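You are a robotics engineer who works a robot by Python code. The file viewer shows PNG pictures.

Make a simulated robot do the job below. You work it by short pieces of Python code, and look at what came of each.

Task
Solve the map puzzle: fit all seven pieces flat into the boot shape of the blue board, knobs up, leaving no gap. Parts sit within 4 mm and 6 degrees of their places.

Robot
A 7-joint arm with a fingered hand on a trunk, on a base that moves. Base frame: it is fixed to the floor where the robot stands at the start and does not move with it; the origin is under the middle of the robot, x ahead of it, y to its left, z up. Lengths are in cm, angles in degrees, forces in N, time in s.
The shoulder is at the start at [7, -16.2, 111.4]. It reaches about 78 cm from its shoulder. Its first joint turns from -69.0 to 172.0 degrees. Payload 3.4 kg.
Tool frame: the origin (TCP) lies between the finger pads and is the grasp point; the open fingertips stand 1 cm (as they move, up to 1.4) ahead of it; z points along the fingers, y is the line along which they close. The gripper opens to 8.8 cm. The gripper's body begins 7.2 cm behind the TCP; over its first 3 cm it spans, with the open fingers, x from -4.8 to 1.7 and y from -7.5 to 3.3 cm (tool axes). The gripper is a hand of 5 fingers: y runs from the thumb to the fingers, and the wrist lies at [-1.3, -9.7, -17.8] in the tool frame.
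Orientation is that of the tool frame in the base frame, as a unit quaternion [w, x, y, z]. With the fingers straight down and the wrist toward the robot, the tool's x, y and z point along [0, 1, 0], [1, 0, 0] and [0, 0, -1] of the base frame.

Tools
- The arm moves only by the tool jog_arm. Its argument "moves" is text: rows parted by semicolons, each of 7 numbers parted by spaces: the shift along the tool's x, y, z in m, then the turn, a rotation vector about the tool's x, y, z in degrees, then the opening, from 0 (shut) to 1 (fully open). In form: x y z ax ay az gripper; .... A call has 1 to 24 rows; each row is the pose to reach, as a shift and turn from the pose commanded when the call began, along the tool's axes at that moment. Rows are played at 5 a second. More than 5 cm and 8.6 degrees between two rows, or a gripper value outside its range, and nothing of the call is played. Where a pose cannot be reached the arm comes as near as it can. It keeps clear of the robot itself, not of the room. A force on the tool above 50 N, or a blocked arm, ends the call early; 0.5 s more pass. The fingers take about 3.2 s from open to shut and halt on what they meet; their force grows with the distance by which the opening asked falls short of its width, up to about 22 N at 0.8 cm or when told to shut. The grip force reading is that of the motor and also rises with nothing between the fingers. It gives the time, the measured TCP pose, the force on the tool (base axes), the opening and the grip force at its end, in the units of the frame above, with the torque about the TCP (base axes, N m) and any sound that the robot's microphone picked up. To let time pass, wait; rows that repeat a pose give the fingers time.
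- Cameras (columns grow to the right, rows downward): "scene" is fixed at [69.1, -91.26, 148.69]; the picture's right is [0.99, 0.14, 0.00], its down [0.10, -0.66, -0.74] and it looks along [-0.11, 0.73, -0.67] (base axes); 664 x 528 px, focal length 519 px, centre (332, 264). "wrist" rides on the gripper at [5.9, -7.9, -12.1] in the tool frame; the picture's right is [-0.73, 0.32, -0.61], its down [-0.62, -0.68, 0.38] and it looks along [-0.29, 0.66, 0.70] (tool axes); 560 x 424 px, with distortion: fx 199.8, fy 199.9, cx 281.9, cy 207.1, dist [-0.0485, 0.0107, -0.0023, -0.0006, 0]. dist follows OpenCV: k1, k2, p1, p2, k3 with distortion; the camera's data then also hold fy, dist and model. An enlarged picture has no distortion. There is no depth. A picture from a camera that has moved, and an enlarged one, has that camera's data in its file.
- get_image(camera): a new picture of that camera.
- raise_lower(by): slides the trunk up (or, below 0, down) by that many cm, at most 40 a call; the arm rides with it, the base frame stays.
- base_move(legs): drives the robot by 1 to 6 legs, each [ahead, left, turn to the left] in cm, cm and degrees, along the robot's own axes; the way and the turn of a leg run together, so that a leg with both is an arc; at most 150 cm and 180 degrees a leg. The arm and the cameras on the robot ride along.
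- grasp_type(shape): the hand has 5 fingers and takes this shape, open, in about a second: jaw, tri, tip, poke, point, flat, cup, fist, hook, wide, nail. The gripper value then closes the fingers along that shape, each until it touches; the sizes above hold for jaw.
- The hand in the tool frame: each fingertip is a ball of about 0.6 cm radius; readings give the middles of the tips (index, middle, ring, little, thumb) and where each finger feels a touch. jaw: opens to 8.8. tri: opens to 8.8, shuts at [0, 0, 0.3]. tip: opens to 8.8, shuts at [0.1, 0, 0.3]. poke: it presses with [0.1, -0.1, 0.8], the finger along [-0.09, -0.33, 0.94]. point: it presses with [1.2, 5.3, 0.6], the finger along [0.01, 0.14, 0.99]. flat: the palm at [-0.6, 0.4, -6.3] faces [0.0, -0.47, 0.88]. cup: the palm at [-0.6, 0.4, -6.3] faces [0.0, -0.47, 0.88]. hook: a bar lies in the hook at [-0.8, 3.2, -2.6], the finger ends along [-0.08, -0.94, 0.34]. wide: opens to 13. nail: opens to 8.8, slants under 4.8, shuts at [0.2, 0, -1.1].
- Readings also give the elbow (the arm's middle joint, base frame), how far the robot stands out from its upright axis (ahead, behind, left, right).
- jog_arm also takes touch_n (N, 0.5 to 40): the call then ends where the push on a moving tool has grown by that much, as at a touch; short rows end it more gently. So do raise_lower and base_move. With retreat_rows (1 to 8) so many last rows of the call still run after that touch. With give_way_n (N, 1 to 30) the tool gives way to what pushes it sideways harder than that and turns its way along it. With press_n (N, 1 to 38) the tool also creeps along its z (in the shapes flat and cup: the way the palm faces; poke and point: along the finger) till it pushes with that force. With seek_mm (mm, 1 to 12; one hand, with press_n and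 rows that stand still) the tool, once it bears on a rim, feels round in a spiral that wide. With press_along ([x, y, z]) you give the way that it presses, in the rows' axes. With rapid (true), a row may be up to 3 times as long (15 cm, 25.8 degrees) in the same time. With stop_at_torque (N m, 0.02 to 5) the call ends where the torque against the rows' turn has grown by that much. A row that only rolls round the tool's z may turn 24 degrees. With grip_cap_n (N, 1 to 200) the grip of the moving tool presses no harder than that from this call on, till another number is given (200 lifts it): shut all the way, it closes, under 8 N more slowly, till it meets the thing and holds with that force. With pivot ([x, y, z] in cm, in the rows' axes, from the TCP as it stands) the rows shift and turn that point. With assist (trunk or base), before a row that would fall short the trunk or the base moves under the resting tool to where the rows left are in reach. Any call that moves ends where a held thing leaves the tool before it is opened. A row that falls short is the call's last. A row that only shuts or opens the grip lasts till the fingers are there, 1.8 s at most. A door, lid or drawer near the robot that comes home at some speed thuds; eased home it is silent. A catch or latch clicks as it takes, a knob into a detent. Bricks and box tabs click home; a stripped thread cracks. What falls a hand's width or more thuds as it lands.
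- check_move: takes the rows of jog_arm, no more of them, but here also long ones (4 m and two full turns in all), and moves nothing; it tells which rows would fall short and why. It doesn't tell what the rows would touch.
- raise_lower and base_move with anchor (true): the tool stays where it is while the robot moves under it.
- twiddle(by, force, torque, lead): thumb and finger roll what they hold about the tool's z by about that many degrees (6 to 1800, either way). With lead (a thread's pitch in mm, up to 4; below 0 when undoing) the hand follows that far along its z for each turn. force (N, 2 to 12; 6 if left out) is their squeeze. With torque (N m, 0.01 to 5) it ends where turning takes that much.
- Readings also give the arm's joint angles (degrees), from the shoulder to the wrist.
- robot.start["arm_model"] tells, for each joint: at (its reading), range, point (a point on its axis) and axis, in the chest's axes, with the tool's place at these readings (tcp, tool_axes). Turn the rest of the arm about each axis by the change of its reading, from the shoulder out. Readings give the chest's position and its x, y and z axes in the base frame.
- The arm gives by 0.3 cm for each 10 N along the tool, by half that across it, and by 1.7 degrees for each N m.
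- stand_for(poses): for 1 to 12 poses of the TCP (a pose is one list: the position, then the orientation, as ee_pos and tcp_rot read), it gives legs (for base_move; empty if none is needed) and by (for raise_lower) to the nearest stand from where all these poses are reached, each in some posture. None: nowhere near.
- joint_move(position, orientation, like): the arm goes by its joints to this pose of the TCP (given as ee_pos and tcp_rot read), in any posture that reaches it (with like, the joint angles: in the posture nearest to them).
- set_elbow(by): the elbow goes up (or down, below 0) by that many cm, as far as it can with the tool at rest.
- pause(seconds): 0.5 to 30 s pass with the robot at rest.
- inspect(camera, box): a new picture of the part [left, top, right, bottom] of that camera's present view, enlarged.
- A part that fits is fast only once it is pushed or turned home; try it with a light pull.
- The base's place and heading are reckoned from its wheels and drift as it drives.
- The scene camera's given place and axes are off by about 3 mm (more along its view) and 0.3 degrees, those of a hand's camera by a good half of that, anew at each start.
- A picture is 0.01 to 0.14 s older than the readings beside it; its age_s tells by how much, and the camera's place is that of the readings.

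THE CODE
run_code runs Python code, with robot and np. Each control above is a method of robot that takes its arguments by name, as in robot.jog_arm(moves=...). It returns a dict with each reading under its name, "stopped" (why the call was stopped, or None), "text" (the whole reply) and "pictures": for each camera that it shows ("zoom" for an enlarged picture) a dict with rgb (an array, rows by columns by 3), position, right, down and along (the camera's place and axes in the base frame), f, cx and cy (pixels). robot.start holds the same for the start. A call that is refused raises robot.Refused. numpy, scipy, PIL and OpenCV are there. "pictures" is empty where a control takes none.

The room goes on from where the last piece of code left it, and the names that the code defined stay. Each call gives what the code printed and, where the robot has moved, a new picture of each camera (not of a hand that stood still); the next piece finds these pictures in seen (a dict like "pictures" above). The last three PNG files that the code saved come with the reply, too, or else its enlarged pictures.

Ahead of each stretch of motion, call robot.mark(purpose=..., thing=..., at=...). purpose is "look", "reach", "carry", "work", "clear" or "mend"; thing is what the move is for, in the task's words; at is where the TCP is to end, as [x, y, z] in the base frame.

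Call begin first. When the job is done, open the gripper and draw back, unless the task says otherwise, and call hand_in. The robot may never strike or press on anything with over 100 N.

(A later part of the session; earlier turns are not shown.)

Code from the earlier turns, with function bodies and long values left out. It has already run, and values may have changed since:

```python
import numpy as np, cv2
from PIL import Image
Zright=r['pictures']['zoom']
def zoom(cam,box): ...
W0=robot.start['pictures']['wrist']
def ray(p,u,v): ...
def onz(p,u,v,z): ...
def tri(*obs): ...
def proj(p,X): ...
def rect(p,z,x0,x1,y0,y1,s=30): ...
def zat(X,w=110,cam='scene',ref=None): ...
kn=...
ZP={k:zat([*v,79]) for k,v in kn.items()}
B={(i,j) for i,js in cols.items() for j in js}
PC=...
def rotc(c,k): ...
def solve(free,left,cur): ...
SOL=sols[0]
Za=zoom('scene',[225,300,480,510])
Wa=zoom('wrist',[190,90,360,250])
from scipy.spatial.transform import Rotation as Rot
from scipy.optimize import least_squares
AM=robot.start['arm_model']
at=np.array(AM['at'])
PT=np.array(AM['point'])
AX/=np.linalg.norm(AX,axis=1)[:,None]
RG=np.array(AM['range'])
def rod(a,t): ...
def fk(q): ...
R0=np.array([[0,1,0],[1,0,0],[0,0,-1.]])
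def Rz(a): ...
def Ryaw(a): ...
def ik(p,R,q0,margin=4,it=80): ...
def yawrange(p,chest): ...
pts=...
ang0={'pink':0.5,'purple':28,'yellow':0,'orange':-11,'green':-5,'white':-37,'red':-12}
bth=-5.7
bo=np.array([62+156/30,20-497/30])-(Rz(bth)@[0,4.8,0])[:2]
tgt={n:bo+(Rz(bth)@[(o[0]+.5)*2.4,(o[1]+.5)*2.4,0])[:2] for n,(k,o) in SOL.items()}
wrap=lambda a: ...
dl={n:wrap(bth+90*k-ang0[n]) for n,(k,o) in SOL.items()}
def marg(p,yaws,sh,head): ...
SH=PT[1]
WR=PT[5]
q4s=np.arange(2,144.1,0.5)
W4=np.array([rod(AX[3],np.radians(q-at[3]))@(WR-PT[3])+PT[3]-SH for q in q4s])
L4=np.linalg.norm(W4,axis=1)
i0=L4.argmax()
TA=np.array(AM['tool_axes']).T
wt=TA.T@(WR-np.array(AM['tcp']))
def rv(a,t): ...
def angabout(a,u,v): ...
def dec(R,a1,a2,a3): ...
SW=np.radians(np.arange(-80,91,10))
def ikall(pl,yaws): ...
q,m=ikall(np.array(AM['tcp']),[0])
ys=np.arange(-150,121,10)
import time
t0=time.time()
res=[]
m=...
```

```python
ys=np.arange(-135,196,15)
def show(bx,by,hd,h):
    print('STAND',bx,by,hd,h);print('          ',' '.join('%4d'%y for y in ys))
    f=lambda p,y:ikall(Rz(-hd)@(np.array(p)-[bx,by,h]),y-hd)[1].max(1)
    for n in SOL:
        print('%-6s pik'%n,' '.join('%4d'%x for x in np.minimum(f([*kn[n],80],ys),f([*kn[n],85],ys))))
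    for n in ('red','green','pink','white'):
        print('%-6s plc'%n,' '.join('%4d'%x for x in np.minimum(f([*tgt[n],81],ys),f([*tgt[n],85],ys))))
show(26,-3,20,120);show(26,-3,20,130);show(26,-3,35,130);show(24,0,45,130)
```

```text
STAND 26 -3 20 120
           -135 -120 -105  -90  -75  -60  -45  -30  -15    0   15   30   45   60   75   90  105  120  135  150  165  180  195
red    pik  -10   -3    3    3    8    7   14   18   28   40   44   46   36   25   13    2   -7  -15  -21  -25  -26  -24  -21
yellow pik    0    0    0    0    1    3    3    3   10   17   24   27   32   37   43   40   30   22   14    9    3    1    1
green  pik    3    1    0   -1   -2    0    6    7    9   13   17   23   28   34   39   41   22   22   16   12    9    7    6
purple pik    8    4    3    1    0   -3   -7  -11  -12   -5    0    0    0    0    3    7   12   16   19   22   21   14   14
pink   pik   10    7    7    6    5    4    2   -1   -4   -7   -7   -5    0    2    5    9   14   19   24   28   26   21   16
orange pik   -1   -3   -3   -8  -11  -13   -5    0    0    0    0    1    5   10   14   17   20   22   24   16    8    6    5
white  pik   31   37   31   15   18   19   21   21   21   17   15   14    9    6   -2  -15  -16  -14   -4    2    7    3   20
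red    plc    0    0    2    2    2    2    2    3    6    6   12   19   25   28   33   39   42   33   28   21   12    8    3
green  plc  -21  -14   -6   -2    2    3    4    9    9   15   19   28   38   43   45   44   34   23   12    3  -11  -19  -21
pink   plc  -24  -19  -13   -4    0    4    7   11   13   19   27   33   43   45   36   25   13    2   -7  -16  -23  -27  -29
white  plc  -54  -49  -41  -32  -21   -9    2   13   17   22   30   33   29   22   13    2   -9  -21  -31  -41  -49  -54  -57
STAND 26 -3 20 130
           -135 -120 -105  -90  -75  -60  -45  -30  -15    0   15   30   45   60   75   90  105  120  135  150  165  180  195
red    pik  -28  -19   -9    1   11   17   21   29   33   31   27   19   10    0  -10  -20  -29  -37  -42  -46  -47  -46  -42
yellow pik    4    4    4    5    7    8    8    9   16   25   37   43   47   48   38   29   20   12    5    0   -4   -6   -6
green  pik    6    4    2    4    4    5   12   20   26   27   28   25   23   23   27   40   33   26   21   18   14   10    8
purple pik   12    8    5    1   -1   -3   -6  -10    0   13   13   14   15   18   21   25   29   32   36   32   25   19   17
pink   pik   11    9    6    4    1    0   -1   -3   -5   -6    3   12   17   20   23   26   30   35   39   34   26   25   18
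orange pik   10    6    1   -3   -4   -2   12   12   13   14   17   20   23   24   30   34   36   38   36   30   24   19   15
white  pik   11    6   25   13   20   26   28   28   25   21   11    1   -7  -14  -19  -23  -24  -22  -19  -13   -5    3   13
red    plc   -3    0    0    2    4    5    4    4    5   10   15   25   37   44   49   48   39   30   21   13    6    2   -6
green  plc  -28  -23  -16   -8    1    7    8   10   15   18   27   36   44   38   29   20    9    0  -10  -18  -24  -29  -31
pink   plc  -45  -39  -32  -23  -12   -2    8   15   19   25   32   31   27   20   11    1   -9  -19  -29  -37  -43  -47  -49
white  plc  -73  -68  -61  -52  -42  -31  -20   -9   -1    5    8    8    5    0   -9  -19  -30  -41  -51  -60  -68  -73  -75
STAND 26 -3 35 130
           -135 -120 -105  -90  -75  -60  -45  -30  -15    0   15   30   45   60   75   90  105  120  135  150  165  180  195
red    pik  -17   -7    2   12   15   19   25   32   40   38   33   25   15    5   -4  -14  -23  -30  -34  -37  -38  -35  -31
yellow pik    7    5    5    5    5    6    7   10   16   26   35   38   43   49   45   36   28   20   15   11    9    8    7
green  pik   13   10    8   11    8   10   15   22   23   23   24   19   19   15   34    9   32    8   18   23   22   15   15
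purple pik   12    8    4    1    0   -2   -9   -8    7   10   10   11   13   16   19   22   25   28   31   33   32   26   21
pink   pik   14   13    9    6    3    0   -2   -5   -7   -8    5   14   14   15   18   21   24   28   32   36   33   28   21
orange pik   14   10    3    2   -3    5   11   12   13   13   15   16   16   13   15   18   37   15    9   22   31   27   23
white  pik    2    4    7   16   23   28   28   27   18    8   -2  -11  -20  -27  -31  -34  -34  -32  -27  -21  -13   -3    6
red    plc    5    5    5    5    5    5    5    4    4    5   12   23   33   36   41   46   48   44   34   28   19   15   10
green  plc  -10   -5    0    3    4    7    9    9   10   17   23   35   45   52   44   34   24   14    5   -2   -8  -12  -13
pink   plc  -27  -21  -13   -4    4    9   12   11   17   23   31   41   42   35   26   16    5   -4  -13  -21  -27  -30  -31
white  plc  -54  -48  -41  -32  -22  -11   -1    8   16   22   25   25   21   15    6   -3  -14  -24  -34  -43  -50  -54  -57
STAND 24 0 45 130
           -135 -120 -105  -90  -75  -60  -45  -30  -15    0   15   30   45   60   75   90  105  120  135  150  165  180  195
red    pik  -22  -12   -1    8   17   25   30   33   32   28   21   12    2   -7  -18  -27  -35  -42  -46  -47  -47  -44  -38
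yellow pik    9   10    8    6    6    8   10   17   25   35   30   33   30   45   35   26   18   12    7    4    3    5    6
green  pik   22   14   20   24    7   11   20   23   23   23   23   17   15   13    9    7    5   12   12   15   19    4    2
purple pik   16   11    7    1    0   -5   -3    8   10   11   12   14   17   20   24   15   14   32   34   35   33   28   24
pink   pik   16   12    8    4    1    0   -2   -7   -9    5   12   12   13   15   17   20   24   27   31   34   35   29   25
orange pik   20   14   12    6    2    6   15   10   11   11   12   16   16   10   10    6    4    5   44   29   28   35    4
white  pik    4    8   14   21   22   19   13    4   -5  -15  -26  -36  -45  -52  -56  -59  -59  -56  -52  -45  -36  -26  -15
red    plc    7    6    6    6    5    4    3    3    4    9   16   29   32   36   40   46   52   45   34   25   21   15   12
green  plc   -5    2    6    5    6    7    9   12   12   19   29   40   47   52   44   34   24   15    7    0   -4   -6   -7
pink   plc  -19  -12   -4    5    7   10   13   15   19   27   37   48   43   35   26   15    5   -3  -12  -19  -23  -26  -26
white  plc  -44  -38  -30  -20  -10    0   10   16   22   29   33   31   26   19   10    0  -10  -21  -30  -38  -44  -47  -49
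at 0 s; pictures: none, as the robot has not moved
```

```python
def quatR(q): return Rot.from_quat([q[1],q[2],q[3],q[0]]).as_matrix()
def yawof(R):
    M=R@R0.T; return np.degrees(np.arctan2(M[1,0]-M[0,1],M[0,0]+M[1,1]))
def rows_for(poses,p0,Rc):
    out=[];prev=np.zeros(3)
    for p,R,g in poses:
        d=Rc.T@(np.array(p)-p0)/100;r=Rot.from_matrix(Rc.T@R).as_rotvec(degrees=True)
        n=np.linalg.norm(r)
        if n>1e-6:
            alt=r*(n-360)/n
            if np.linalg.norm(alt-prev)<np.linalg.norm(r-prev): r=alt
        prev=r
        out.append('%.5f %.5f %.5f %.3f %.3f %.3f %.3f'%(*d,*r,g))
    return '; '.join(out)
last=robot.start
def emu(st,seq):
    bx,by,hd,h=st
    ps=[(Rz(-hd)@(np.array(s[:3])-[bx,by,h])+last['chest position'],Ryaw(s[3]-hd),0.3) for s in seq]
    r=robot.check_move(moves=rows_for(ps,np.array(last['ee_pos']),quatR(last['tcp_rot'])))
    return r['text']
def seq(n,y,turn=None):
    t=dl[n] if turn is None else turn
    return [[72,-5,90,30],[72,-5,88,y/2],[68,-5,88,y],[*kn[n],86,y],[*kn[n],80,y],[*kn[n],86,y],[70,0,87,y+t*.3],[*tgt[n],86,y+t],[*tgt[n],81,y+t]]
for st in [(26,-3,35,128),(25,-3,35,122)]:
    print(st)
    for n,y,t in [('red',-20,None),('yellow',-20,None),('green',0,None),('orange',-40,None),('pink',175,-186),('pink',-125,None),('purple',-120,None),('purple',-15,None),('white',20,None)]:
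        print(n,y,emu(st,seq(n,y,t)))
```

```text
(26, -3, 35, 128)
red -20 would fall short: row 3 (row 3: joint 3, 6 at its end (1 is at the shoulder); short by 2.0 cm and 5.0 degrees; another posture of the arm reaches the last pose; with assist the robot looks for a place from which the rows are in reach)
fingertips at the last pose, as now bent (base frame): [[44.4, -16.5, 64.1], [45.4, -17.5, 64.0], [46.3, -18.5, 64.3], [47.0, -19.6, 65.9], [37.3, -23.4, 64.3]]
yellow -20 would fall short: row 3 (row 3: joint 3, 6 at its end (1 is at the shoulder); short by 2.0 cm and 5.0 degrees; another posture of the arm reaches the last pose; with assist the robot looks for a place from which the rows are in reach)
fingertips at the last pose, as now bent (base frame): [[45.3, -20.7, 64.2], [46.1, -21.8, 64.1], [46.8, -23.1, 64.4], [47.2, -24.3, 66.0], [36.9, -25.9, 64.3]]
green 0 every row is in reach
fingertips at the last pose, as now bent (base frame): [[52.3, -25.4, 64.1], [51.6, -26.6, 64.0], [50.7, -27.8, 64.3], [49.8, -28.7, 66.0], [44.0, -20.1, 64.3]]
orange -40 would fall short: row 3, 4, 5, 6, 7 (row 3: joint 3, 6 at its end (1 is at the shoulder); short by 2.7 cm and 14.0 degrees; another posture of the arm reaches the last pose; with assist the robot looks for a place from which the rows are in reach)
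fingertips at the last pose, as now bent (base frame): [[61.1, -21.9, 64.1], [61.6, -23.2, 64.0], [62.1, -24.5, 64.3], [62.4, -25.8, 65.9], [51.9, -25.8, 64.2]]
pink 175 every row is in reach
fingertips at the last pose, as now bent (base frame): [[55.4, -29.3, 64.1], [54.5, -30.4, 64.0], [53.5, -31.3, 64.3], [52.4, -32.1, 66.0], [48.2, -22.5, 64.2]]
pink -125 would fall short: row 2, 3, 4, 5, 6, 7, 8 (row 2: joint 6, 7 at its end (1 is at the shoulder); short by 0.3 cm and 13.0 degrees; another posture of the arm reaches the last pose; with assist the robot looks for a place from which the rows are in reach)
fingertips at the last pose, as now bent (base frame): [[56.3, -24.5, 64.1], [56.7, -25.8, 64.0], [57.1, -27.2, 64.3], [57.2, -28.5, 65.9], [46.8, -27.3, 64.3]]
purple -120 would fall short: row 2, 3, 4, 5, 6, 7, 8 (row 2: joint 6, 7 at its end (1 is at the shoulder); short by 0.3 cm and 9.0 degrees; another posture of the arm reaches the last pose; with assist the robot looks for a place from which the rows are in reach)
fingertips at the last pose, as now bent (base frame): [[56.3, -23.0, 64.1], [56.2, -24.4, 64.0], [56.0, -25.8, 64.3], [55.6, -27.0, 65.9], [46.5, -22.0, 64.3]]
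purple -15 would fall short: row 3, 4, 5, 6, 7, 9 (row 3: joint 3, 6 at its end (1 is at the shoulder); short by 1.2 cm and 2.0 degrees; another posture of the arm reaches the last pose; with assist the robot looks for a place from which the rows are in reach)
fingertips at the last pose, as now bent (base frame): [[50.4, -17.9, 64.1], [51.8, -17.7, 64.0], [53.2, -17.5, 64.3], [54.5, -17.6, 65.9], [52.0, -27.7, 64.2]]
white 20 would fall short: row 4, 5, 6, 7 (row 4: joint 7 at its end (1 is at the shoulder); short by 20.1 cm and 0.0 degrees; another posture of the arm reaches the last pose; with assist the robot looks for a place from which the rows are in reach)
fingertips at the last pose, as now bent (base frame): [[60.0, -26.8, 64.1], [58.7, -27.3, 64.0], [57.4, -27.7, 64.3], [56.1, -27.9, 65.9], [56.8, -17.4, 64.2]]
(25, -3, 35, 122)
red -20 would fall short: row 3, 4 (row 3: joint 3, 6 at its end (1 is at the shoulder); short by 2.9 cm and 7.0 degrees; another posture of the arm reaches the last pose; with assist the robot looks for a place from which the rows are in reach)
fingertips at the last pose, as now bent (base frame): [[45.2, -17.1, 70.1], [46.2, -18.1, 70.0], [47.1, -19.1, 70.3], [47.8, -20.2, 71.9], [38.1, -24.0, 70.3]]
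yellow -20 would fall short: row 3, 4 (row 3: joint 3, 6 at its end (1 is at the shoulder); short by 2.9 cm and 7.0 degrees; another posture of the arm reaches the last pose; with assist the robot looks for a place from which the rows are in reach)
fingertips at the last pose, as now bent (base frame): [[46.1, -21.2, 70.2], [46.9, -22.4, 70.1], [47.6, -23.6, 70.4], [48.1, -24.8, 72.0], [37.7, -26.5, 70.3]]
green 0 every row is in reach
fingertips at the last pose, as now bent (base frame): [[53.1, -26.0, 70.1], [52.4, -27.2, 70.0], [51.6, -28.3, 70.3], [50.7, -29.3, 72.0], [44.8, -20.6, 70.3]]
orange -40 would fall short: row 3, 4, 5, 6, 7 (row 3: joint 3, 6 at its end (1 is at the shoulder); short by 4.0 cm and 19.0 degrees; another posture of the arm reaches the last pose; with assist the robot looks for a place from which the rows are in reach)
fingertips at the last pose, as now bent (base frame): [[61.9, -22.5, 70.1], [62.5, -23.7, 70.0], [62.9, -25.1, 70.3], [63.2, -26.3, 71.9], [52.8, -26.3, 70.2]]
pink 175 every row is in reach
fingertips at the last pose, as now bent (base frame): [[56.3, -29.9, 70.1], [55.3, -30.9, 70.0], [54.3, -31.9, 70.3], [53.3, -32.6, 72.0], [49.0, -23.1, 70.2]]
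pink -125 would fall short: row 2, 3, 4, 5, 6, 7, 8 (row 2: joint 3, 6 at its end (1 is at the shoulder); short by 0.8 cm and 43.0 degrees; another posture of the arm reaches the last pose; with assist the robot looks for a place from which the rows are in reach)
fingertips at the last pose, as now bent (base frame): [[57.2, -25.0, 70.1], [57.6, -26.4, 70.0], [57.9, -27.7, 70.3], [58.0, -29.0, 71.9], [47.7, -27.9, 70.3]]
purple -120 would fall short: row 2, 3, 4, 5, 6, 7, 8 (row 2: joint 3, 6 at its end (1 is at the shoulder); short by 0.9 cm and 41.0 degrees; another posture of the arm reaches the last pose; with assist the robot looks for a place from which the rows are in reach)
fingertips at the last pose, as now bent (base frame): [[57.2, -23.6, 70.1], [57.1, -25.0, 70.0], [56.8, -26.3, 70.3], [56.5, -27.6, 71.9], [47.3, -22.5, 70.3]]
purple -15 would fall short: row 3, 4, 5, 6, 7 (row 3: joint 3, 6 at its end (1 is at the shoulder); short by 2.2 cm and 4.0 degrees; another posture of the arm reaches the last pose; with assist the robot looks for a place from which the rows are in reach)
fingertips at the last pose, as now bent (base frame): [[51.2, -18.5, 70.1], [52.6, -18.2, 70.0], [54.0, -18.1, 70.3], [55.3, -18.1, 71.9], [52.8, -28.3, 70.2]]
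white 20 would fall short: row 4, 5, 6, 7 (row 4: joint 7 at its end (1 is at the shoulder); short by 20.1 cm and 0.0 degrees; another posture of the arm reaches the last pose; with assist the robot looks for a place from which the rows are in reach)
fingertips at the last pose, as now bent (base frame): [[60.9, -27.4, 70.1], [59.6, -27.9, 70.0], [58.2, -28.3, 70.3], [56.9, -28.4, 71.9], [57.6, -18.0, 70.2]]
at 0 s; pictures: scene, wrist
```

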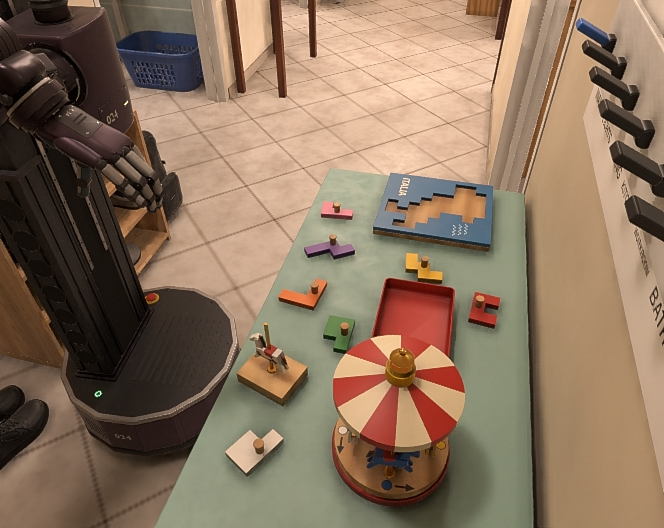

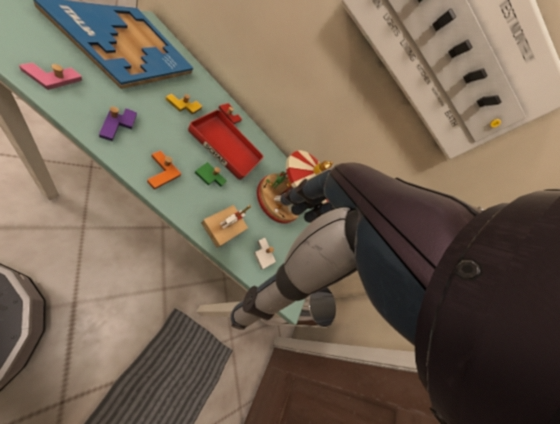

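```python
def ikb(pl,yaws):
    Rs=Rot.from_euler('z',np.array(yaws,float)[:,None],degrees=True).as_matrix()@R0
    w=pl+Rs@wt-SH;L=np.linalg.norm(w,axis=1);q4=np.interp(-L,-L4[i0:],q4s[i0:])
    R4=rv(AX[3],np.radians(q4-at[3]));w0=R4@(WR-PT[3])+PT[3]-SH
    nz=lambda v:v/np.linalg.norm(v,axis=-1,keepdims=True)
    u0=nz(w0);e0=PT[3]-SH;e0=nz(e0-(u0@e0)[:,None]*u0);F0=np.stack([u0,e0,np.cross(u0,e0)],2)
    u=nz(w);rt=nz(np.cross(u,[0,0,1]));up=np.cross(rt,u)
    e=np.cos(SW)[None,:,None]*rt[:,None]+np.sin(SW)[None,:,None]*up[:,None];uu=np.broadcast_to(u[:,None],e.shape)
    F=np.stack([uu,e,np.cross(uu,e)],3);Rsh=F@F0.transpose(0,2,1)[:,None]
    Rw=(Rsh@R4[:,None]).transpose(0,1,3,2)@(Rs@TA.T)[:,None]
    c=[wrap(x+at[:3]) for x in dec(Rsh.reshape(-1,3,3),*AX[:3])];qa=np.where((c[0][:,1]>c[1][:,1])[:,None],c[0],c[1])
    c=[wrap(x+at[4:]) for x in dec(Rw.reshape(-1,3,3),*AX[4:])];qb=np.where((c[0][:,1]<c[1][:,1])[:,None],c[0],c[1])
    q=np.concatenate([qa,np.repeat(q4,len(SW))[:,None],qb],1).reshape(len(L),-1,7)
    mm=np.minimum(q-RG[:,0],RG[:,1]-q);mm[...,3]=144-q[...,3]
    return q,np.minimum(mm.min(2),((L4.max()-L)*5)[:,None])
SW=np.radians(np.arange(-60,91,6))
def mg(st,p,y):
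    bx,by,hd,h=st;return ikb(Rz(-hd)@(np.array(p)-[bx,by,h]),np.array(y)-hd)[1].max(1)
ys=np.arange(-100,231,10)
def best(st,n):
    o=(-99,)
    mp=np.minimum(mg(st,[*kn[n],80],ys),mg(st,[*kn[n],85],ys))
    for t in ([dl[n]] if dl[n]<120 else [dl[n],dl[n]-360]):
        m=np.minimum.reduce([mp,mg(st,[*tgt[n],81],ys+t),mg(st,[*tgt[n],85],ys+t)])
        if n=='white': m[(ys+t<-40)|(ys+t>30)]=-99
        o=max(o,(int(m.max()),int(ys[m.argmax()]),int(t),st[3]))
    return o
res=[]
for bx,by in [(18,5),(22,5),(18,0),(24,0),(27,-5),(22,-5),(29,-10),(24,-10),(30,-15)]:
  for hd in (-15,0,15,30,45,60):
    o={n:max(best((bx,by,hd,h),n) for h in (106,112,118,124,130,136)) for n in ('orange','purple','pink','white')}
    res.append((min(v[0] for v in o.values()),min(v[0] for k,v in o.items() if k!='white'),bx,by,hd,o))
for r in sorted(res,key=lambda r:-r[0])[:10]:print(r)
for r in sorted(res,key=lambda r:-r[1])[:8]:print(r)
```

```text
(1, 1, 29, -10, 0, {'orange': (1, -100, 95, 106), 'purple': (13, 220, 146, 112), 'pink': (12, 180, 173, 112), 'white': (7, 80, -58, 106)})
(1, 1, 29, -10, 15, {'orange': (1, 220, 95, 106), 'purple': (3, -100, 146, 136), 'pink': (8, 180, 173, 130), 'white': (17, 60, -58, 112)})
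(0, 0, 22, 5, 0, {'orange': (0, 220, 95, 106), 'purple': (1, 150, 146, 106), 'pink': (3, 200, 173, 130), 'white': (8, 30, -58, 106)})
(0, 0, 18, 0, 15, {'orange': (0, 230, 95, 112), 'purple': (3, 160, 146, 106), 'pink': (0, 130, 173, 106), 'white': (7, 40, -58, 106)})
(0, 0, 24, 0, 0, {'orange': (0, -60, 95, 106), 'purple': (1, -100, 146, 130), 'pink': (13, 190, 173, 124), 'white': (8, 40, -58, 106)})
(0, 0, 24, 0, 15, {'orange': (6, 220, 95, 112), 'purple': (4, 160, 146, 106), 'pink': (0, 120, 173, 106), 'white': (11, 30, -58, 118)})
(0, 2, 24, 0, 45, {'orange': (2, 220, 95, 106), 'purple': (7, 180, 146, 106), 'pink': (11, 200, 173, 106), 'white': (0, 20, -58, 106)})
(0, 0, 27, -5, 0, {'orange': (0, -10, 95, 106), 'purple': (11, 230, 146, 112), 'pink': (18, 180, 173, 118), 'white': (10, 60, -58, 106)})
(0, 0, 29, -10, 30, {'orange': (0, 210, 95, 112), 'purple': (0, -80, 146, 106), 'pink': (1, 230, 173, 106), 'white': (3, 30, -58, 124)})
(0, 0, 24, -10, 15, {'orange': (0, 230, 95, 106), 'purple': (2, -100, 146, 130), 'pink': (5, 200, 173, 130), 'white': (13, 60, -58, 106)})
(-37, 10, 18, 5, 60, {'orange': (10, 200, 95, 106), 'purple': (19, 170, 146, 112), 'pink': (26, 180, 173, 118), 'white': (-37, 20, -58, 106)})
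(-35, 7, 22, 5, 60, {'orange': (7, -100, 95, 118), 'purple': (18, 170, 146, 112), 'pink': (17, 170, 173, 118), 'white': (-35, 20, -58, 106)})
(-6, 7, 22, -5, 60, {'orange': (7, 210, 95, 106), 'purple': (11, 200, 146, 112), 'pink': (16, 180, 173, 112), 'white': (-6, 30, -58, 112)})
(-13, 5, 18, 0, 60, {'orange': (5, -100, 95, 112), 'purple': (18, 200, 146, 112), 'pink': (21, 190, 173, 112), 'white': (-13, 20, -58, 106)})
(-10, 5, 24, 0, 60, {'orange': (5, 220, 95, 112), 'purple': (11, 170, 146, 112), 'pink': (8, 190, 173, 112), 'white': (-10, 20, -58, 106)})
(-17, 4, 18, 5, 45, {'orange': (4, -90, 95, 112), 'purple': (14, 190, 146, 106), 'pink': (19, 170, 173, 106), 'white': (-17, 20, -58, 106)})
(-14, 2, 22, 5, 45, {'orange': (2, 200, 95, 106), 'purple': (14, 180, 146, 106), 'pink': (13, 180, 173, 112), 'white': (-14, 20, -58, 106)})
(0, 2, 24, 0, 45, {'orange': (2, 220, 95, 106), 'purple': (7, 180, 146, 106), 'pink': (11, 200, 173, 106), 'white': (0, 20, -58, 106)})
at 0 s; pictures: none, as the robot has not moved
```

```python
def show(st):
    ys=np.arange(-90,226,15)
    print('STAND',st);print('          ',' '.join('%4d'%y for y in ys))
    for n in SOL:
        print('%-6s pik'%n,' '.join('%4d'%x for x in np.minimum(mg(st,[*kn[n],80],ys),mg(st,[*kn[n],85],ys))))
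    for n in ('red','purple','pink','orange','white'):
        print('%-6s plc'%n,' '.join('%4d'%x for x in np.minimum(mg(st,[*tgt[n],81],ys),mg(st,[*tgt[n],85],ys))))
show((26,-3,20,112));show((26,-3,20,124));show((26,-3,45,112));show((26,-3,45,124))
st=(26,-3,20,124)
for y in(-30,0,30):
    q,m=ikb(Rz(-20)@(np.array([*kn['orange'],80])-[26,-3,124]),[y-20]);print(np.c_[np.degrees(SW),q[0],m[0]][::3].round(0))
```

```text
STAND (26, -3, 20, 112)
            -90  -75  -60  -45  -30  -15    0   15   30   45   60   75   90  105  120  135  150  165  180  195  210  225
red    pik   -7   -4   -1    0    2    4    6    6    5    2   -1   -7  -14  -22  -35  -34  -33  -33  -33  -33  -33  -22
yellow pik   -6   -5   -3   -1    0    2    4    7    9    9    6    7    4    1   -1   -4   -8   -8   -8   -9   -9   -8
green  pik    0    1    0    0    0    0    4    9   15   20   26   31   26   20   16   14   15   12    9    6    4    0
purple pik  -10   -9   -7   -8  -14  -19  -15   -7   -2   -2   -1    0    0    3    5    3    3    0   -1   -4   -5   -9
pink   pik    8    8    8    5    4    0   -2   -3   -9  -16   -9   -8   -6   -5   -5   -5   -8   -9  -12  -12   -7   -1
orange pik   -3   -7  -12  -16   -6    0    0    0    0    0    0    5    9   12   14   16   16   16   14   10    8    4
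white  pik   21   19   18   15   18   22   24   24   22   13    5   -1   -6   -8   -7   -3    2   10   18   24   23   18
red    plc   -3   -1   -1   -1   -6   -9  -11   -8   -7   -3   -2   -2   -3   -5   -7   -9  -11  -13  -16  -18  -14   -8
purple plc   -6    0    2   -2   -7  -12  -14  -11  -10   -8   -8   -9  -10  -13  -17  -21  -27  -22  -27  -29  -30  -29
pink   plc   -6   -1   -6   -8  -13  -15  -11  -10   -7   -7   -7  -10  -11  -13  -18  -24  -21  -25  -28  -30  -30  -29
orange plc  -16   -8    1    3   -2   -8  -14  -15  -13  -12  -13  -15  -17  -22   -6  -15  -25  -32  -37  -40  -40  -36
white  plc  -21  -10   -1    5    4   -2  -12  -15  -15  -15  -15  -17  -20  -26   -9  -20  -30  -38  -44  -46  -46  -44
STAND (26, -3, 20, 124)
            -90  -75  -60  -45  -30  -15    0   15   30   45   60   75   90  105  120  135  150  165  180  195  210  225
red    pik  -29  -26  -23  -21  -20  -20  -20  -21  -23  -26  -31  -40  -50  -49  -47  -46  -45  -45  -44  -44  -45  -45
yellow pik  -22  -21  -20  -19  -19  -18  -17  -13  -17  -18  -18  -19  -21  -23  -26  -28  -30  -31  -31  -30  -29  -26
green  pik  -15   -9   -4    3    5   -8   16   23   24    1   14    0    3   -1   -6   -6  -11  -16  -18  -18  -17  -17
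purple pik  -16  -14  -15  -17  -18  -20   -6    0    1    3    0   -2   -3   -7   -8   -9  -18  -19  -20  -20  -21  -23
pink   pik    6    4    3    0   -2   -5   -7  -11   -8   -3   -4   -4   -7  -11  -22  -21  -22  -23  -18  -13   -6   -1
orange pik  -26  -28  -24  -20    0    0    2    5    8    3   -6   -5   -5    5   -3   -2   -2   -7  -17  -18  -19  -20
white  pik    5    5    5    5    5    7    7    9   12    7   -1   -8  -11  -13  -15  -91   -9  -13    0    0   -7    5
red    plc   -5   -2   -1   -4   -7  -11  -14  -19  -21  -19  -19  -18  -18  -20  -21  -23  -25  -27  -22  -16  -11   -5
purple plc   -8    0    4    4   -5  -11  -16  -22  -23  -22  -23  -24  -26  -31  -42   -9  -18  -25  -30  -32  -32  -30
pink   plc   -9    1    0   -5  -12  -17  -22  -23  -22  -22  -22  -24  -28  -35  -44  -43  -24  -30  -34  -36  -35  -32
orange plc  -31  -21   -9    1    5   -5  -16  -21  -22  -27  -28  -32  -29  -12  -23  -34  -43  -50  -55  -57  -57  -54
white  plc  -39  -28  -17   -5    4    4   -5  -16  -21  -24  -27  -32  -32  -17  -28  -39  -48  -55  -61  -63  -63  -61
STAND (26, -3, 45, 112)
            -90  -75  -60  -45  -30  -15    0   15   30   45   60   75   90  105  120  135  150  165  180  195  210  225
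red    pik   15   22   27   29   33   33   34   33   34   35   31   22   10   -3  -20  -34  -43  -41  -29  -19  -11   -4
yellow pik   -2    1    5    9    7    6    6    9   13   19   25   31   30   26   19   13   11    8    9    6    4    2
green  pik    4    0    0    0    2    6    8   -2    8   12   14   10    9   13   13   14   11    8    5    4    1   -2
purple pik   -4   -8  -14  -19  -25  -21    0    0    0    0    0    0    0    0    1    3    5    6    6    6    4    2
pink   pik   -9  -11  -14  -11  -12  -14  -17  -18  -11   -4    0    0    0    0    0    2    6    6    4    1    0   -3
orange pik    0    0   -2    0    0    0    0    0    0    3    5    4    4    9   14   16   15   13   10    7    2    0
white  pik    7    4    2    0   -1   -1   -1   -3   -2   -2  -18  -27  -29  -30  -29  -22  -11   -1    5   11   14   13
red    plc   -2   -2   -7   -4   -1    1    2    0    1    3    7   13   18   18   12    7    4    3    1    1    0    0
purple plc   -7   -6   -4   -2    0    1    4    7    9   10   11   10    7    4    0   -3   -7  -10  -12  -14  -13  -12
pink   plc   -6   -4   -2    0    2    4    7    9   11   13   13   11    7    3   -1   -5  -10  -13  -15  -16  -15  -13
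orange plc  -14  -11   -7   -5   -2    0    2    3    5    6    5    3    0   -4   -9  -16  -23  -32  -32  -32  -32  -32
white  plc  -17  -14  -10   -8   -5   -2    0    1    3    3    3    1   -2   -6  -12  -19  -33  -32  -32  -31  -31  -31
STAND (26, -3, 45, 124)
            -90  -75  -60  -45  -30  -15    0   15   30   45   60   75   90  105  120  135  150  165  180  195  210  225
red    pik  -24  -12   -5   -3    1    0    2    3    5    6    3   -5  -71  -69  -66  -63  -61  -59  -57  -56  -56  -47
yellow pik  -17  -17  -13   -5   -3    0    7   -5   -4    9    0    0    1   -1   -5   -9  -23  -26  -25  -24  -22  -21
green  pik    7    2    3    8   16   18   19   12    0    1    3    5    7    5    3    0   -3   -1   -1    1    1    2
purple pik  -25  -28  -31  -28  -23  -16    0    0    0    1    4    7   -7   -7    9   -3    1    1   -1   -4  -11  -21
pink   pik  -20  -20  -17  -16  -17  -19  -21  -11   -1    0    1    2    3   -2   -3   -4   -7   -8  -18  -19  -19  -20
orange pik  -15  -11   -1    0    1    3    6    8   11   11    6   -2    0    0    1    6   15   24   25    3  -14    2
white  pik    0   -2   -3   -5   -5   -6   -5   -2   -8  -17  -23  -28  -30  -30  -27  -22  -15   -7    0    0    3    5
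red    plc  -19  -18  -18  -18  -19  -16  -11   -6   -6   -4   -5   -6   -6   -8  -15  -17  -18  -19  -20  -20  -20  -20
purple plc  -26  -23  -21  -19  -18  -17  -16  -16  -16  -16  -16  -17  -19  -22  -25  -29  -34  -40  -46  -45  -45  -41
pink   plc  -26  -23  -20  -19  -17  -17  -16  -16  -16  -16  -17  -18  -21  -24  -29  -34  -42  -47  -46  -45  -45  -45
orange plc  -44  -31  -26  -23  -21  -19  -18  -18  -18  -18  -20  -22  -26  -31  -41  -46  -45  -44  -44  -43  -43  -43
white  plc  -44  -37  -29  -25  -22  -20  -19  -19  -19  -19  -21  -23  -27  -33  -47  -46  -45  -44  -43  -42  -42  -42
[[ -60.  -41.   -3.   18.  134.  -13.  -64.   39.   10.]
 [ -42.  135.  168. -171.  134.  -16.  -68.   58.  -24.]
 [ -24.  134.  153.  180.  134.  -17.  -73.   76.  -33.]
 [  -6.  136.  138.  169.  134.  -17.  -78.   93.  -22.]
 [  12.  143.  123.  154.  134.  -16.  -83.  110.   -7.]
 [  30.  165.  112.  125.  134.  -13.  -87.  127.   -6.]
 [  48. -151.  109.   73.  134.   -8.  -91.  144.  -85.]
 [  66. -120.  118.   35.  134.   -4.  -92.  161.  -54.]
 [  84. -108.  132.   16.  134.    2.  -93.  179.  -42.]]
[[ -60.  -35.  -14.   40.  131.   25.  -61.  -21.    9.]
 [ -42.  -43.   -2.   29.  131.   20.  -55.   -3.   13.]
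 [ -24.  131.  168. -161.  131.   12.  -50.   19.  -21.]
 [  -6.  127.  153. -169.  131.    1.  -48.   42.  -22.]
 [  12.  124.  138. -178.  131.   -9.  -49.   65.  -31.]
 [  30.  126.  123.  171.  131.  -18.  -53.   86.  -24.]
 [  48.  137.  109.  152.  131.  -24.  -60.  106.   -5.]
 [  66. -169.  100.   89.  131.  -27.  -67.  123. -103.]
 [  84. -116.  109.   28.  131.  -28.  -75.  139.  -50.]]
[[ -60.  -29.   -9.   49.  126.   46.  -78.  -56.    3.]
 [ -42.  141.  178. -142.  126.   48.  -66.  -43.  -31.]
 [ -24.  133.  166. -151.  126.   48.  -53.  -30.  -19.]
 [  -6.  126.  153. -159.  126.   42.  -41.  -14.  -12.]
 [  12.  121.  139. -167.  126.   29.  -31.   10.  -20.]
 [  30.  118.  124. -174.  126.    4.  -26.   45.  -27.]
 [  48.  117.  109.  176.  126.  -23.  -29.   82.  -29.]
 [  66.  144.   95.  139.  126.  -40.  -38.  108.    8.]
 [  84. -101.  102.   14.  126.  -47.  -50.  126.  -35.]]
at 0 s; pictures: none, as the robot has not moved
```

```python
def ikb(pl,yaws,wb=-1):
    Rs=Rot.from_euler('z',np.array(yaws,float)[:,None],degrees=True).as_matrix()@R0
    w=pl+Rs@wt-SH;L=np.linalg.norm(w,axis=1);q4=np.interp(-L,-L4[i0:],q4s[i0:])
    R4=rv(AX[3],np.radians(q4-at[3]));w0=R4@(WR-PT[3])+PT[3]-SH
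    nz=lambda v:v/np.linalg.norm(v,axis=-1,keepdims=True)
    u0=nz(w0);e0=PT[3]-SH;e0=nz(e0-(u0@e0)[:,None]*u0);F0=np.stack([u0,e0,np.cross(u0,e0)],2)
    u=nz(w);rt=nz(np.cross(u,[0,0,1]));up=np.cross(rt,u)
    e=np.cos(SW)[None,:,None]*rt[:,None]+np.sin(SW)[None,:,None]*up[:,None];uu=np.broadcast_to(u[:,None],e.shape)
    F=np.stack([uu,e,np.cross(uu,e)],3);Rsh=F@F0.transpose(0,2,1)[:,None]
    Rw=(Rsh@R4[:,None]).transpose(0,1,3,2)@(Rs@TA.T)[:,None]
    c=[wrap(x+at[:3]) for x in dec(Rsh.reshape(-1,3,3),*AX[:3])];qa=np.where((abs(c[0][:,1])<abs(c[1][:,1]))[:,None],c[0],c[1])
    c=[wrap(x+at[4:]) for x in dec(Rw.reshape(-1,3,3),*AX[4:])];qb=np.where((wb*c[0][:,1]>wb*c[1][:,1])[:,None],c[0],c[1])
    q=np.concatenate([qa,np.repeat(q4,len(SW))[:,None],qb],1).reshape(len(L),-1,7)
    mm=np.minimum(q-RG[:,0],RG[:,1]-q);mm[...,3]=144-q[...,3]
    return q,np.minimum(mm.min(2),((L4.max()-L)*5)[:,None])
show((26,-3,20,118));show((26,-3,20,126));show((26,-3,40,126));show((20,0,40,120));show((20,0,60,126))
res=[]
for bx,by in [(14,5),(18,5),(22,5),(14,0),(18,0),(24,0),(27,-5),(22,-5),(18,-5),(29,-10),(24,-10),(30,-15)]:
  for hd in (0,15,30,45,60):
    o={n:max(best((bx,by,hd,h),n) for h in (106,112,118,124,130,136)) for n in ('orange','purple','pink','white')}
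    res.append((min(v[0] for v in o.values()),min(v[0] for k,v in o.items() if k!='white'),bx,by,hd,o))
for r in sorted(res,key=lambda r:-r[0])[:8]:print(r)
for r in sorted(res,key=lambda r:-r[1])[:8]:print(r)
```

```text
3    1    0   -2   -5   -6   -6    0    9   12   15   19   23   28   33   34   28   22   19   15   12
orange pik   -5   -8  -12   -3    3    4    6    8   12   15   18   16   16   19   31   31   26   20   16   13    9    5
white  pik    7   15   21   23   24   22   19   16   12    3   -4   -9  -14  -15  -15   -9   -6    4   12    4    7   10
red    plc   -4   -2    0    4    4    5    7   13   23   33   37   42   47   43   36   29   22   14    7    3    0    0
purple plc  -12   -2    5    9   12   15   20   27   36   43   37   28   17    6   -4  -14  -23  -29  -34  -37  -36  -34
pink   plc  -13   -3    7    9   14   18   23   31   40   39   31   22   11    0   -9  -19  -28  -34  -38  -40  -39  -36
orange plc  -36  -25  -14   -2    7   16   22   25   24   21   14    5   -5  -16  -28  -38  -47  -54  -59  -61  -61  -58
white  plc  -43  -33  -21  -10    0    9   15   19   19   15    9    0   -9  -21  -32  -43  -52  -59  -64  -67  -67  -65
STAND (26, -3, 40, 126)
            -90  -75  -60  -45  -30  -15    0   15   30   45   60   75   90  105  120  135  150  165  180  195  210  225
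red    pik    9   13   15   21   29   40   52   36   37   27   16    6   -3  -12  -19  -24  -26  -26  -24  -19  -12   -4
yellow pik   -4    0    4    3    6   14   25   27   30   30   30   31   35   32   26   19   15   10    8    7    3    0
green  pik    2    2    0   11   19   20   20   19   16   13   10    7    5    2    0    0    0    1    0    3    3    3
purple pik    2   -2   -5   -9  -15   -4    1    1    3    5    8   11   14   17   20   22   24   25   24   19   14   10
pink   pik    6    3    1   -2   -4   -8  -12   -9    4    4    6    8   11   15   19   23   26   29   26   23   17   15
orange pik   -2   -6    0    3    4    6    9   11   13   12   10    8    6    4    2    0    7    8    5    9    8   10
white  pik   11   19   22   23   21   19   13    2   -7  -15  -22  -27  -29  -29  -27  -22  -15   -6   -3   -4   -3   -2
red    plc    0   -2   -4   -2    1    1    3    9   20   24   27   31   37   42   42   36   27   20   16   10   10    7
purple plc    2    5    6    8    9   12   17   24   34   46   51   48   37   27   16    7   -1   -7  -13  -15  -16  -15
pink   plc    2    5    7    8   11   13   21   29   39   50   51   41   31   20    9    0   -7  -12  -16  -17  -16  -14
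orange plc  -10    0    7   11   14   17   23   32   41   42   35   25   15    4   -6  -16  -24  -31  -35  -37  -36  -32
white  plc  -17   -6    4   12   14   17   23   31   41   38   31   22   11    0  -10  -20  -29  -36  -40  -42  -42  -39
STAND (20, 0, 40, 120)
            -90  -75  -60  -45  -30  -15    0   15   30   45   60   75   90  105  120  135  150  165  180  195  210  225
red    pik    8   11   15   23   32   37   36   32   23   12    0  -10  -21  -30  -37  -42  -45  -45  -42  -36  -29  -19
yellow pik   -1    1    0    5    9   17   22   26   27   29   28   28   28   20   13    6    0   -1   -3   -4   -6   -3
green  pik   -1    0   -2    5   11   15   17   15   14   10    7    4    0    0   -6   -5   -2   -1   -1   -3   -5   -3
purple pik   -4   -6   -9  -11  -13   -6    0    0    0    3    7   12   14   13   13   11   15   14    8    7    5    1
pink   pik    2    1    0   -3   -6   -9  -10   -7    0    0    2    6   10   15   19   24   27   24   18   14   11    7
orange pik   -5   -7   -5   -2    0    3    6   10   12    9    8    5    2    0   -3   -5    4    7    9    8   -2   -3
white  pik    6   11   16   17   17   14   10    0  -11  -21  -29  -35  -38  -39  -37  -33  -27  -18   -8   -7   -7   -7
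red    plc   -6   -2    1    1    1    4    9   17   22   25   30   35   42   41   31   23   16   10    6    2    2    1
purple plc    0    3    5    7   11   14   20   28   40   47   50   40   28   17    6   -4  -13  -18  -21  -23  -22  -20
pink   plc    0    4    6    8   12   18   24   32   44   49   42   31   20    8   -2  -11  -18  -24  -26  -26  -24  -20
orange plc  -13   -2    6   11   16   20   27   34   41   35   26   16    4   -7  -18  -28  -36  -42  -45  -46  -44  -40
white  plc  -20   -9    2   12   16   20   26   34   37   31   23   13    1  -10  -21  -31  -40  -46  -50  -51  -50  -46
STAND (20, 0, 60, 126)
            -90  -75  -60  -45  -30  -15    0   15   30   45   60   75   90  105  120  135  150  165  180  195  210  225
red    pik    3   13   18   20   25   25   20   13    3   -7  -18  -29  -39  -47  -53  -57  -58  -57  -53  -47  -38  -29
yellow pik    7    1    6   10   10   17   22   25   25   22   20   18   16   11    4   -4   -9  -10   -4   -3   -1    0
green  pik   -4    1    9   16   21   21   21   18   14   10    6    2    0   -2   -5   -5   -6   -6   -7   -8   -8   -9
purple pik    2    0   -4   -6    4    5    7    9   13   16   15   12    9    6    4    2    1    6    9    4    7    8
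pink   pik    3    2   -1   -4   -8  -10    4    4    5    7   11   14   16   15   15   17   17   33   28   23   18   14
orange pik  -11   -8    1   11    9    8    9   10   12   11    7    3    0   -1   -3   -4   -7   -7   -9  -10  -10   -5
white  pik   12   13   10    3   -4  -14  -26  -37  -48  -57  -65  -70  -73  -73  -71  -66  -59  -50  -40  -28  -17   -6
red    plc   -5   -4    0    4    5    8   14   24   25   28   28   28   26   27   30   26   20   16   11    9    7    5
purple plc    5    7    9   11   14   20   28   39   49   53   44   34   23   13    3   -5  -11  -16  -18  -17  -15  -13
pink   plc    5    9   11   13   17   24   33   45   52   45   35   25   14    3   -5  -13  -20  -24  -25  -24  -21  -15
orange plc   -7    3   11   16   19   26   33   42   38   32   23   13    1   -9  -19  -28  -35  -39  -42  -41  -39  -34
white  plc  -12   -1    9   16   19   25   33   39   36   30   21   11    0  -10  -21  -30  -37  -43  -45  -46  -43  -39
(9, 10, 27, -5, 30, {'orange': (10, -30, 95, 130), 'purple': (20, 210, 146, 136), 'pink': (23, 190, 173, 130), 'white': (9, 20, -58, 124)})
(8, 16, 30, -15, 60, {'orange': (16, -100, 95, 136), 'purple': (24, 230, 146, 136), 'pink': (28, 200, 173, 136), 'white': (8, 20, -58, 130)})
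(7, 12, 29, -10, 45, {'orange': (12, 230, 95, 130), 'purple': (22, 220, 146, 136), 'pink': (26, 200, 173, 136), 'white': (7, 20, -58, 124)})
(6, 16, 27, -5, 45, {'orange': (16, -50, 95, 136), 'purple': (23, 220, 146, 136), 'pink': (28, 190, 173, 136), 'white': (6, 20, -58, 124)})
(6, 8, 29, -10, 30, {'orange': (8, -30, 95, 130), 'purple': (18, 220, 146, 136), 'pink': (21, 190, 173, 130), 'white': (6, 30, -58, 124)})
(6, 7, 30, -15, 45, {'orange': (7, 230, 95, 124), 'purple': (22, 220, 146, 136), 'pink': (26, 200, 173, 136), 'white': (6, 20, -58, 124)})
(5, 12, 24, 0, 30, {'orange': (12, -40, 95, 130), 'purple': (20, 210, 146, 136), 'pink': (23, 180, 173, 130), 'white': (5, 20, -58, 118)})
(5, 12, 22, -5, 45, {'orange': (12, -40, 95, 130), 'purple': (20, 210, 146, 136), 'pink': (25, 180, 173, 130), 'white': (5, 20, -58, 124)})
(-15, 20, 24, 0, 60, {'orange': (20, -100, 95, 136), 'purple': (29, 230, 146, 136), 'pink': (37, 190, 173, 136), 'white': (-15, 20, -58, 112)})
(-2, 19, 27, -5, 60, {'orange': (19, -100, 95, 136), 'purple': (27, 220, 146, 136), 'pink': (31, 200, 173, 136), 'white': (-2, 20, -58, 118)})
(-1, 19, 22, -5, 60, {'orange': (19, -100, 95, 130), 'purple': (28, 210, 146, 136), 'pink': (29, 190, 173, 130), 'white': (-1, 20, -58, 118)})
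(4, 19, 29, -10, 60, {'orange': (19, -100, 95, 136), 'purple': (24, 230, 146, 136), 'pink': (30, 200, 173, 136), 'white': (4, 20, -58, 124)})
(-18, 18, 18, 0, 60, {'orange': (18, -100, 95, 130), 'purple': (23, 200, 146, 130), 'pink': (31, 180, 173, 130), 'white': (-18, 20, -58, 106)})
(-16, 17, 22, 5, 45, {'orange': (17, -50, 95, 130), 'purple': (23, 190, 146, 136), 'pink': (28, 180, 173, 136), 'white': (-16, 20, -58, 106)})
(-3, 17, 24, 0, 45, {'orange': (17, 230, 95, 130), 'purple': (23, 210, 146, 136), 'pink': (30, 180, 173, 136), 'white': (-3, 20, -58, 118)})
(-4, 17, 18, -5, 60, {'orange': (17, -90, 95, 130), 'purple': (25, 200, 146, 130), 'pink': (29, 180, 173, 130), 'white': (-4, 20, -58, 118)})
at 0 s; pictures: none, as the robot has not moved
```

```python
from scipy.ndimage import map_coordinates, gaussian_filter1d
C=2.4
def outline(cells,off=-0.5):
    S=set(cells);E={}
    for x,y in S:
        if (x,y-1) not in S:E[(x,y)]=(x+1,y)
        if (x+1,y) not in S:E[(x+1,y)]=(x+1,y+1)
        if (x,y+1) not in S:E[(x+1,y+1)]=(x,y+1)
        if (x-1,y) not in S:E[(x,y+1)]=(x,y)
    p=min(E);L=[p]
    while E[L[-1]]!=p:L.append(E[L[-1]])
    L=np.array(L,float);a=L-np.roll(L,1,0);b=np.roll(L,-1,0)-L
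    k=np.abs(a-b).sum(1)>0
    nin=lambda d:np.stack([-d[:,1],d[:,0]],1)
    return (L[k]+off)*C,nin(a[k])+nin(b[k])
OL={n:outline(c) for n,c in PC.items()};OL['board']=outline(B,0)
G=dict(g=0.06,t=1.2,gb=0.0,dep=0.9,x0=-1.45,x1=23.05,y0=-1.45,y1=20.65,tb=1.9)
def edges(n,G):
    V,N=OL[n];E=[]
    def prism(P,h,sgn,tag):
        for i in range(len(P)):
            a,b=P[i],P[(i+1)%len(P)];d=(b-a)/np.linalg.norm(b-a);no=sgn*np.array([d[1],-d[0],0])
            E.append((np.r_[a,0],np.r_[b,0],no,tag+'top'));E.append((np.r_[a,-h],np.r_[b,-h],no,tag+'bot'))
    if n=='board':
        prism(V-N*G['gb'],G['dep'],-1,'i')
        prism(np.array([[G['x0'],G['y0']],[G['x1'],G['y0']],[G['x1'],G['y1']],[G['x0'],G['y1']]]),G['tb'],1,'o')
    else: prism(V+N*G['g'],G['t'],1,'p')
    return E
def poseR(P): return Rot.from_rotvec([P[4],P[5],0],degrees=True).as_matrix()@Rz(P[3])
def toW(P,X): return np.atleast_2d(X)@poseR(P).T+P[:3]
def solid(n,P,X,m=0.0):
    L=(X-P[:3])@poseR(P)
    if n=='board':
        occ=np.ones((13,12),bool)
        for i,j in B:occ[i+2,j+2]=False
        i=np.clip(np.floor(L[...,0]/C).astype(int)+2,0,12);j=np.clip(np.floor(L[...,1]/C).astype(int)+2,0,11)
        return (L[...,2]<-0.02)&occ[i,j]&(L[...,0]>G['x0'])&(L[...,0]<G['x1'])&(L[...,1]>G['y0'])&(L[...,1]<G['y1'])
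    o=np.zeros(L.shape[:-1],bool)
    for i,j in PC[n]: o|=(abs(L[...,0]-i*C)<C/2+m)&(abs(L[...,1]-j*C)<C/2+m)
    o&=(L[...,2]<m)&(L[...,2]>-G['t']-m)
    return o|((np.hypot(L[...,0],L[...,1])<0.95)&(L[...,2]>0)&(L[...,2]<2.3))
def measure(p,n,W,r=6,step=0.25,kinds=None,thr=4,mask=None):
    P=W[n];E=edges(n,G);img=p.setdefault('fl',cv2.GaussianBlur(p['rgb'].astype(np.float32),(0,0),0.7));H,Wd=img.shape[:2];out=[]
    cam=np.array(p['position']);s=np.arange(-r-3,r+3.01,0.25)
    for ei,(a,b,no,kind) in enumerate(E):
        if kinds and kind not in kinds:continue
        l=np.linalg.norm(b-a);ts=np.arange(0.25,l-0.2,step)/l
        X=toW(P,a+ts[:,None]*(b-a));nw=poseR(P)@no
        v=cam-X;v/=np.linalg.norm(v,axis=1)[:,None];fac=v@nw
        uv=proj(p,X);uv2=proj(p,toW(P,a+(ts[:,None]+0.01)*(b-a)));T=uv2-uv;T/=np.linalg.norm(T,axis=1)[:,None];Nn=np.stack([-T[:,1],T[:,0]],1)
        sidew=np.abs(((proj(p,X+[0,0,1.])-uv)*Nn).sum(1))
        ok=((fac>0)&(sidew>5)) if kind[1:]=='bot' else ((fac<0)|(sidew>5))
        ok&=(uv[:,0]>r+4)&(uv[:,0]<Wd-r-5)&(uv[:,1]>r+4)&(uv[:,1]<H-r-5)&((X-cam)@p['along']>1)
        Q=X[:,None]+0.1*nw+v[:,None]*np.arange(0.1,12,0.1)[None,:,None]
        for m,Pm in W.items(): ok&=~solid(m,Pm,Q,-0.03 if m==n else 0.12).any(1)
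        for k in np.where(ok)[0]:
            if mask is not None and mask[int(uv[k,1]),int(uv[k,0])]:continue
            pp=uv[k]-0.5*p.get('half',0)+s[None,:,None]*Nn[k]+np.array([-1.5,0,1.5])[:,None,None]*T[k]
            pr=cv2.remap(img,pp[...,0].astype(np.float32),pp[...,1].astype(np.float32),cv2.INTER_LINEAR).mean(0)
            gr=np.linalg.norm(gaussian_filter1d(pr,3,axis=0,order=1),axis=1)*4
            gw=gr*np.exp(-0.5*(s/r)**2);gw[abs(s)>r]=0;j=gw.argmax()
            while 0<j<len(s)-1 and max(gr[j-1],gr[j+1])>gr[j]: j+=1 if gr[j+1]>gr[j-1] else -1
            if gr[j]<thr or abs(s[j])>=r:continue
            o=s[j]+0.25*0.5*(gr[j-1]-gr[j+1])/(gr[j-1]-2*gr[j]+gr[j+1]-1e-9)
            out.append((ei,ts[k],*(uv[k]+o*Nn[k]),*Nn[k]))
    return np.array(out).reshape(-1,6)
def resid(p,n,P,M,G,E=None):
    E=E or edges(n,G);A=np.array([e[0] for e in E]);Bb=np.array([e[1] for e in E]);i=M[:,0].astype(int)
    return ((proj(p,toW(P,A[i]+M[:,1:2]*(Bb[i]-A[i])))-M[:,2:4])*M[:,4:6]).sum(1)
def fit(ps,n,W,free=(0,1,3),rs=(10,5,3),kinds=None,masks=None):
    free=list(free)
    for r in rs:
        Ms=[measure(p,n,W,r,kinds=kinds,mask=p.get('mask')) for p in ps]
        def f(x):
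            P=W[n].copy();P[free]=x
            return np.concatenate([resid(p,n,P,M,G) for p,M in zip(ps,Ms) if len(M)])
        s=least_squares(f,W[n][free],loss='soft_l1' if r>4 else 'cauchy',f_scale=1.0);W[n]=W[n].copy();W[n][free]=s.x
    return Ms,np.median(abs(s.fun))
def overlay(p,W,names=None,sc=1,Ms=None,bot=False):
    im=cv2.resize(p['rgb'],None,fx=sc,fy=sc,interpolation=cv2.INTER_CUBIC).copy()
    for n in names or W:
        for a,b,no,k in edges(n,G):
            if k[1:]=='bot' and not bot:continue
            uv=(proj(p,toW(W[n],a+np.linspace(0,1,6)[:,None]*(b-a)))-0.5*p.get('half',0)+0.5)*sc-0.5
            if np.abs(uv).max()<1e4:cv2.polylines(im,[(uv*16).astype(np.int32)],False,(0,255,255) if k[1:]=='top' else (255,0,255),1,cv2.LINE_AA,4)
    if Ms is not None:
        for m in Ms: cv2.circle(im,(int((m[2]+.5)*sc),int((m[3]+.5)*sc)),1,(255,255,0),-1)
    return im
ZB=[zat([73,5,79.7]),zat([85,7,79.7])]
W={n:np.array([*kn[n],78.9,ang0[n],0,0.]) for n in kn};W['board']=np.array([*bo,79.7,bth,0,0])
Ms,e=fit(ZB,'board',W,free=(0,1,2,3),kinds=['itop']);print('board',W['board'],e)
for n in kn:
    Ms,e=fit([ZP[n]],n,W,kinds=['ptop']);print(n,W[n],e,len(Ms[0]))
Image.fromarray(np.hstack([overlay(z,W,['board'],bot=True) for z in ZB])).save('a.png')
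Image.fromarray(np.vstack([np.hstack([overlay(ZP[k],W,[k],bot=True)[100:430,130:530] for k in ks]) for ks in (['pink','purple','yellow'],['orange','green','red'])])).save('b.png')
```

```text
board [66.68 -2.66 80.67 -6.03  0.    0.  ] 0.14725791864355647
pink [56.6   2.57 78.9   1.18  0.    0.  ] 0.165424492713225 62
purple [57.25 -8.74 78.9  29.74  0.    0.  ] 0.45587385598725283 95
yellow [ 76.23 -12.97  78.9    0.96   0.     0.  ] 0.1645440314646267 66
orange [ 55.92 -23.32  78.9  -12.17   0.     0.  ] 0.11030783712239131 95
green [ 62.72 -32.48  78.9   -5.55   0.     0.  ] 0.14659404084523986 84
white [ 53.5  -55.89  78.9  -34.33   0.     0.  ] 0.24795720525362103 81
red [ 86.29 -22.5   78.9  -12.04   0.     0.  ] 0.2221438958491594 75
at 0 s; pictures: a.png, b.png
```

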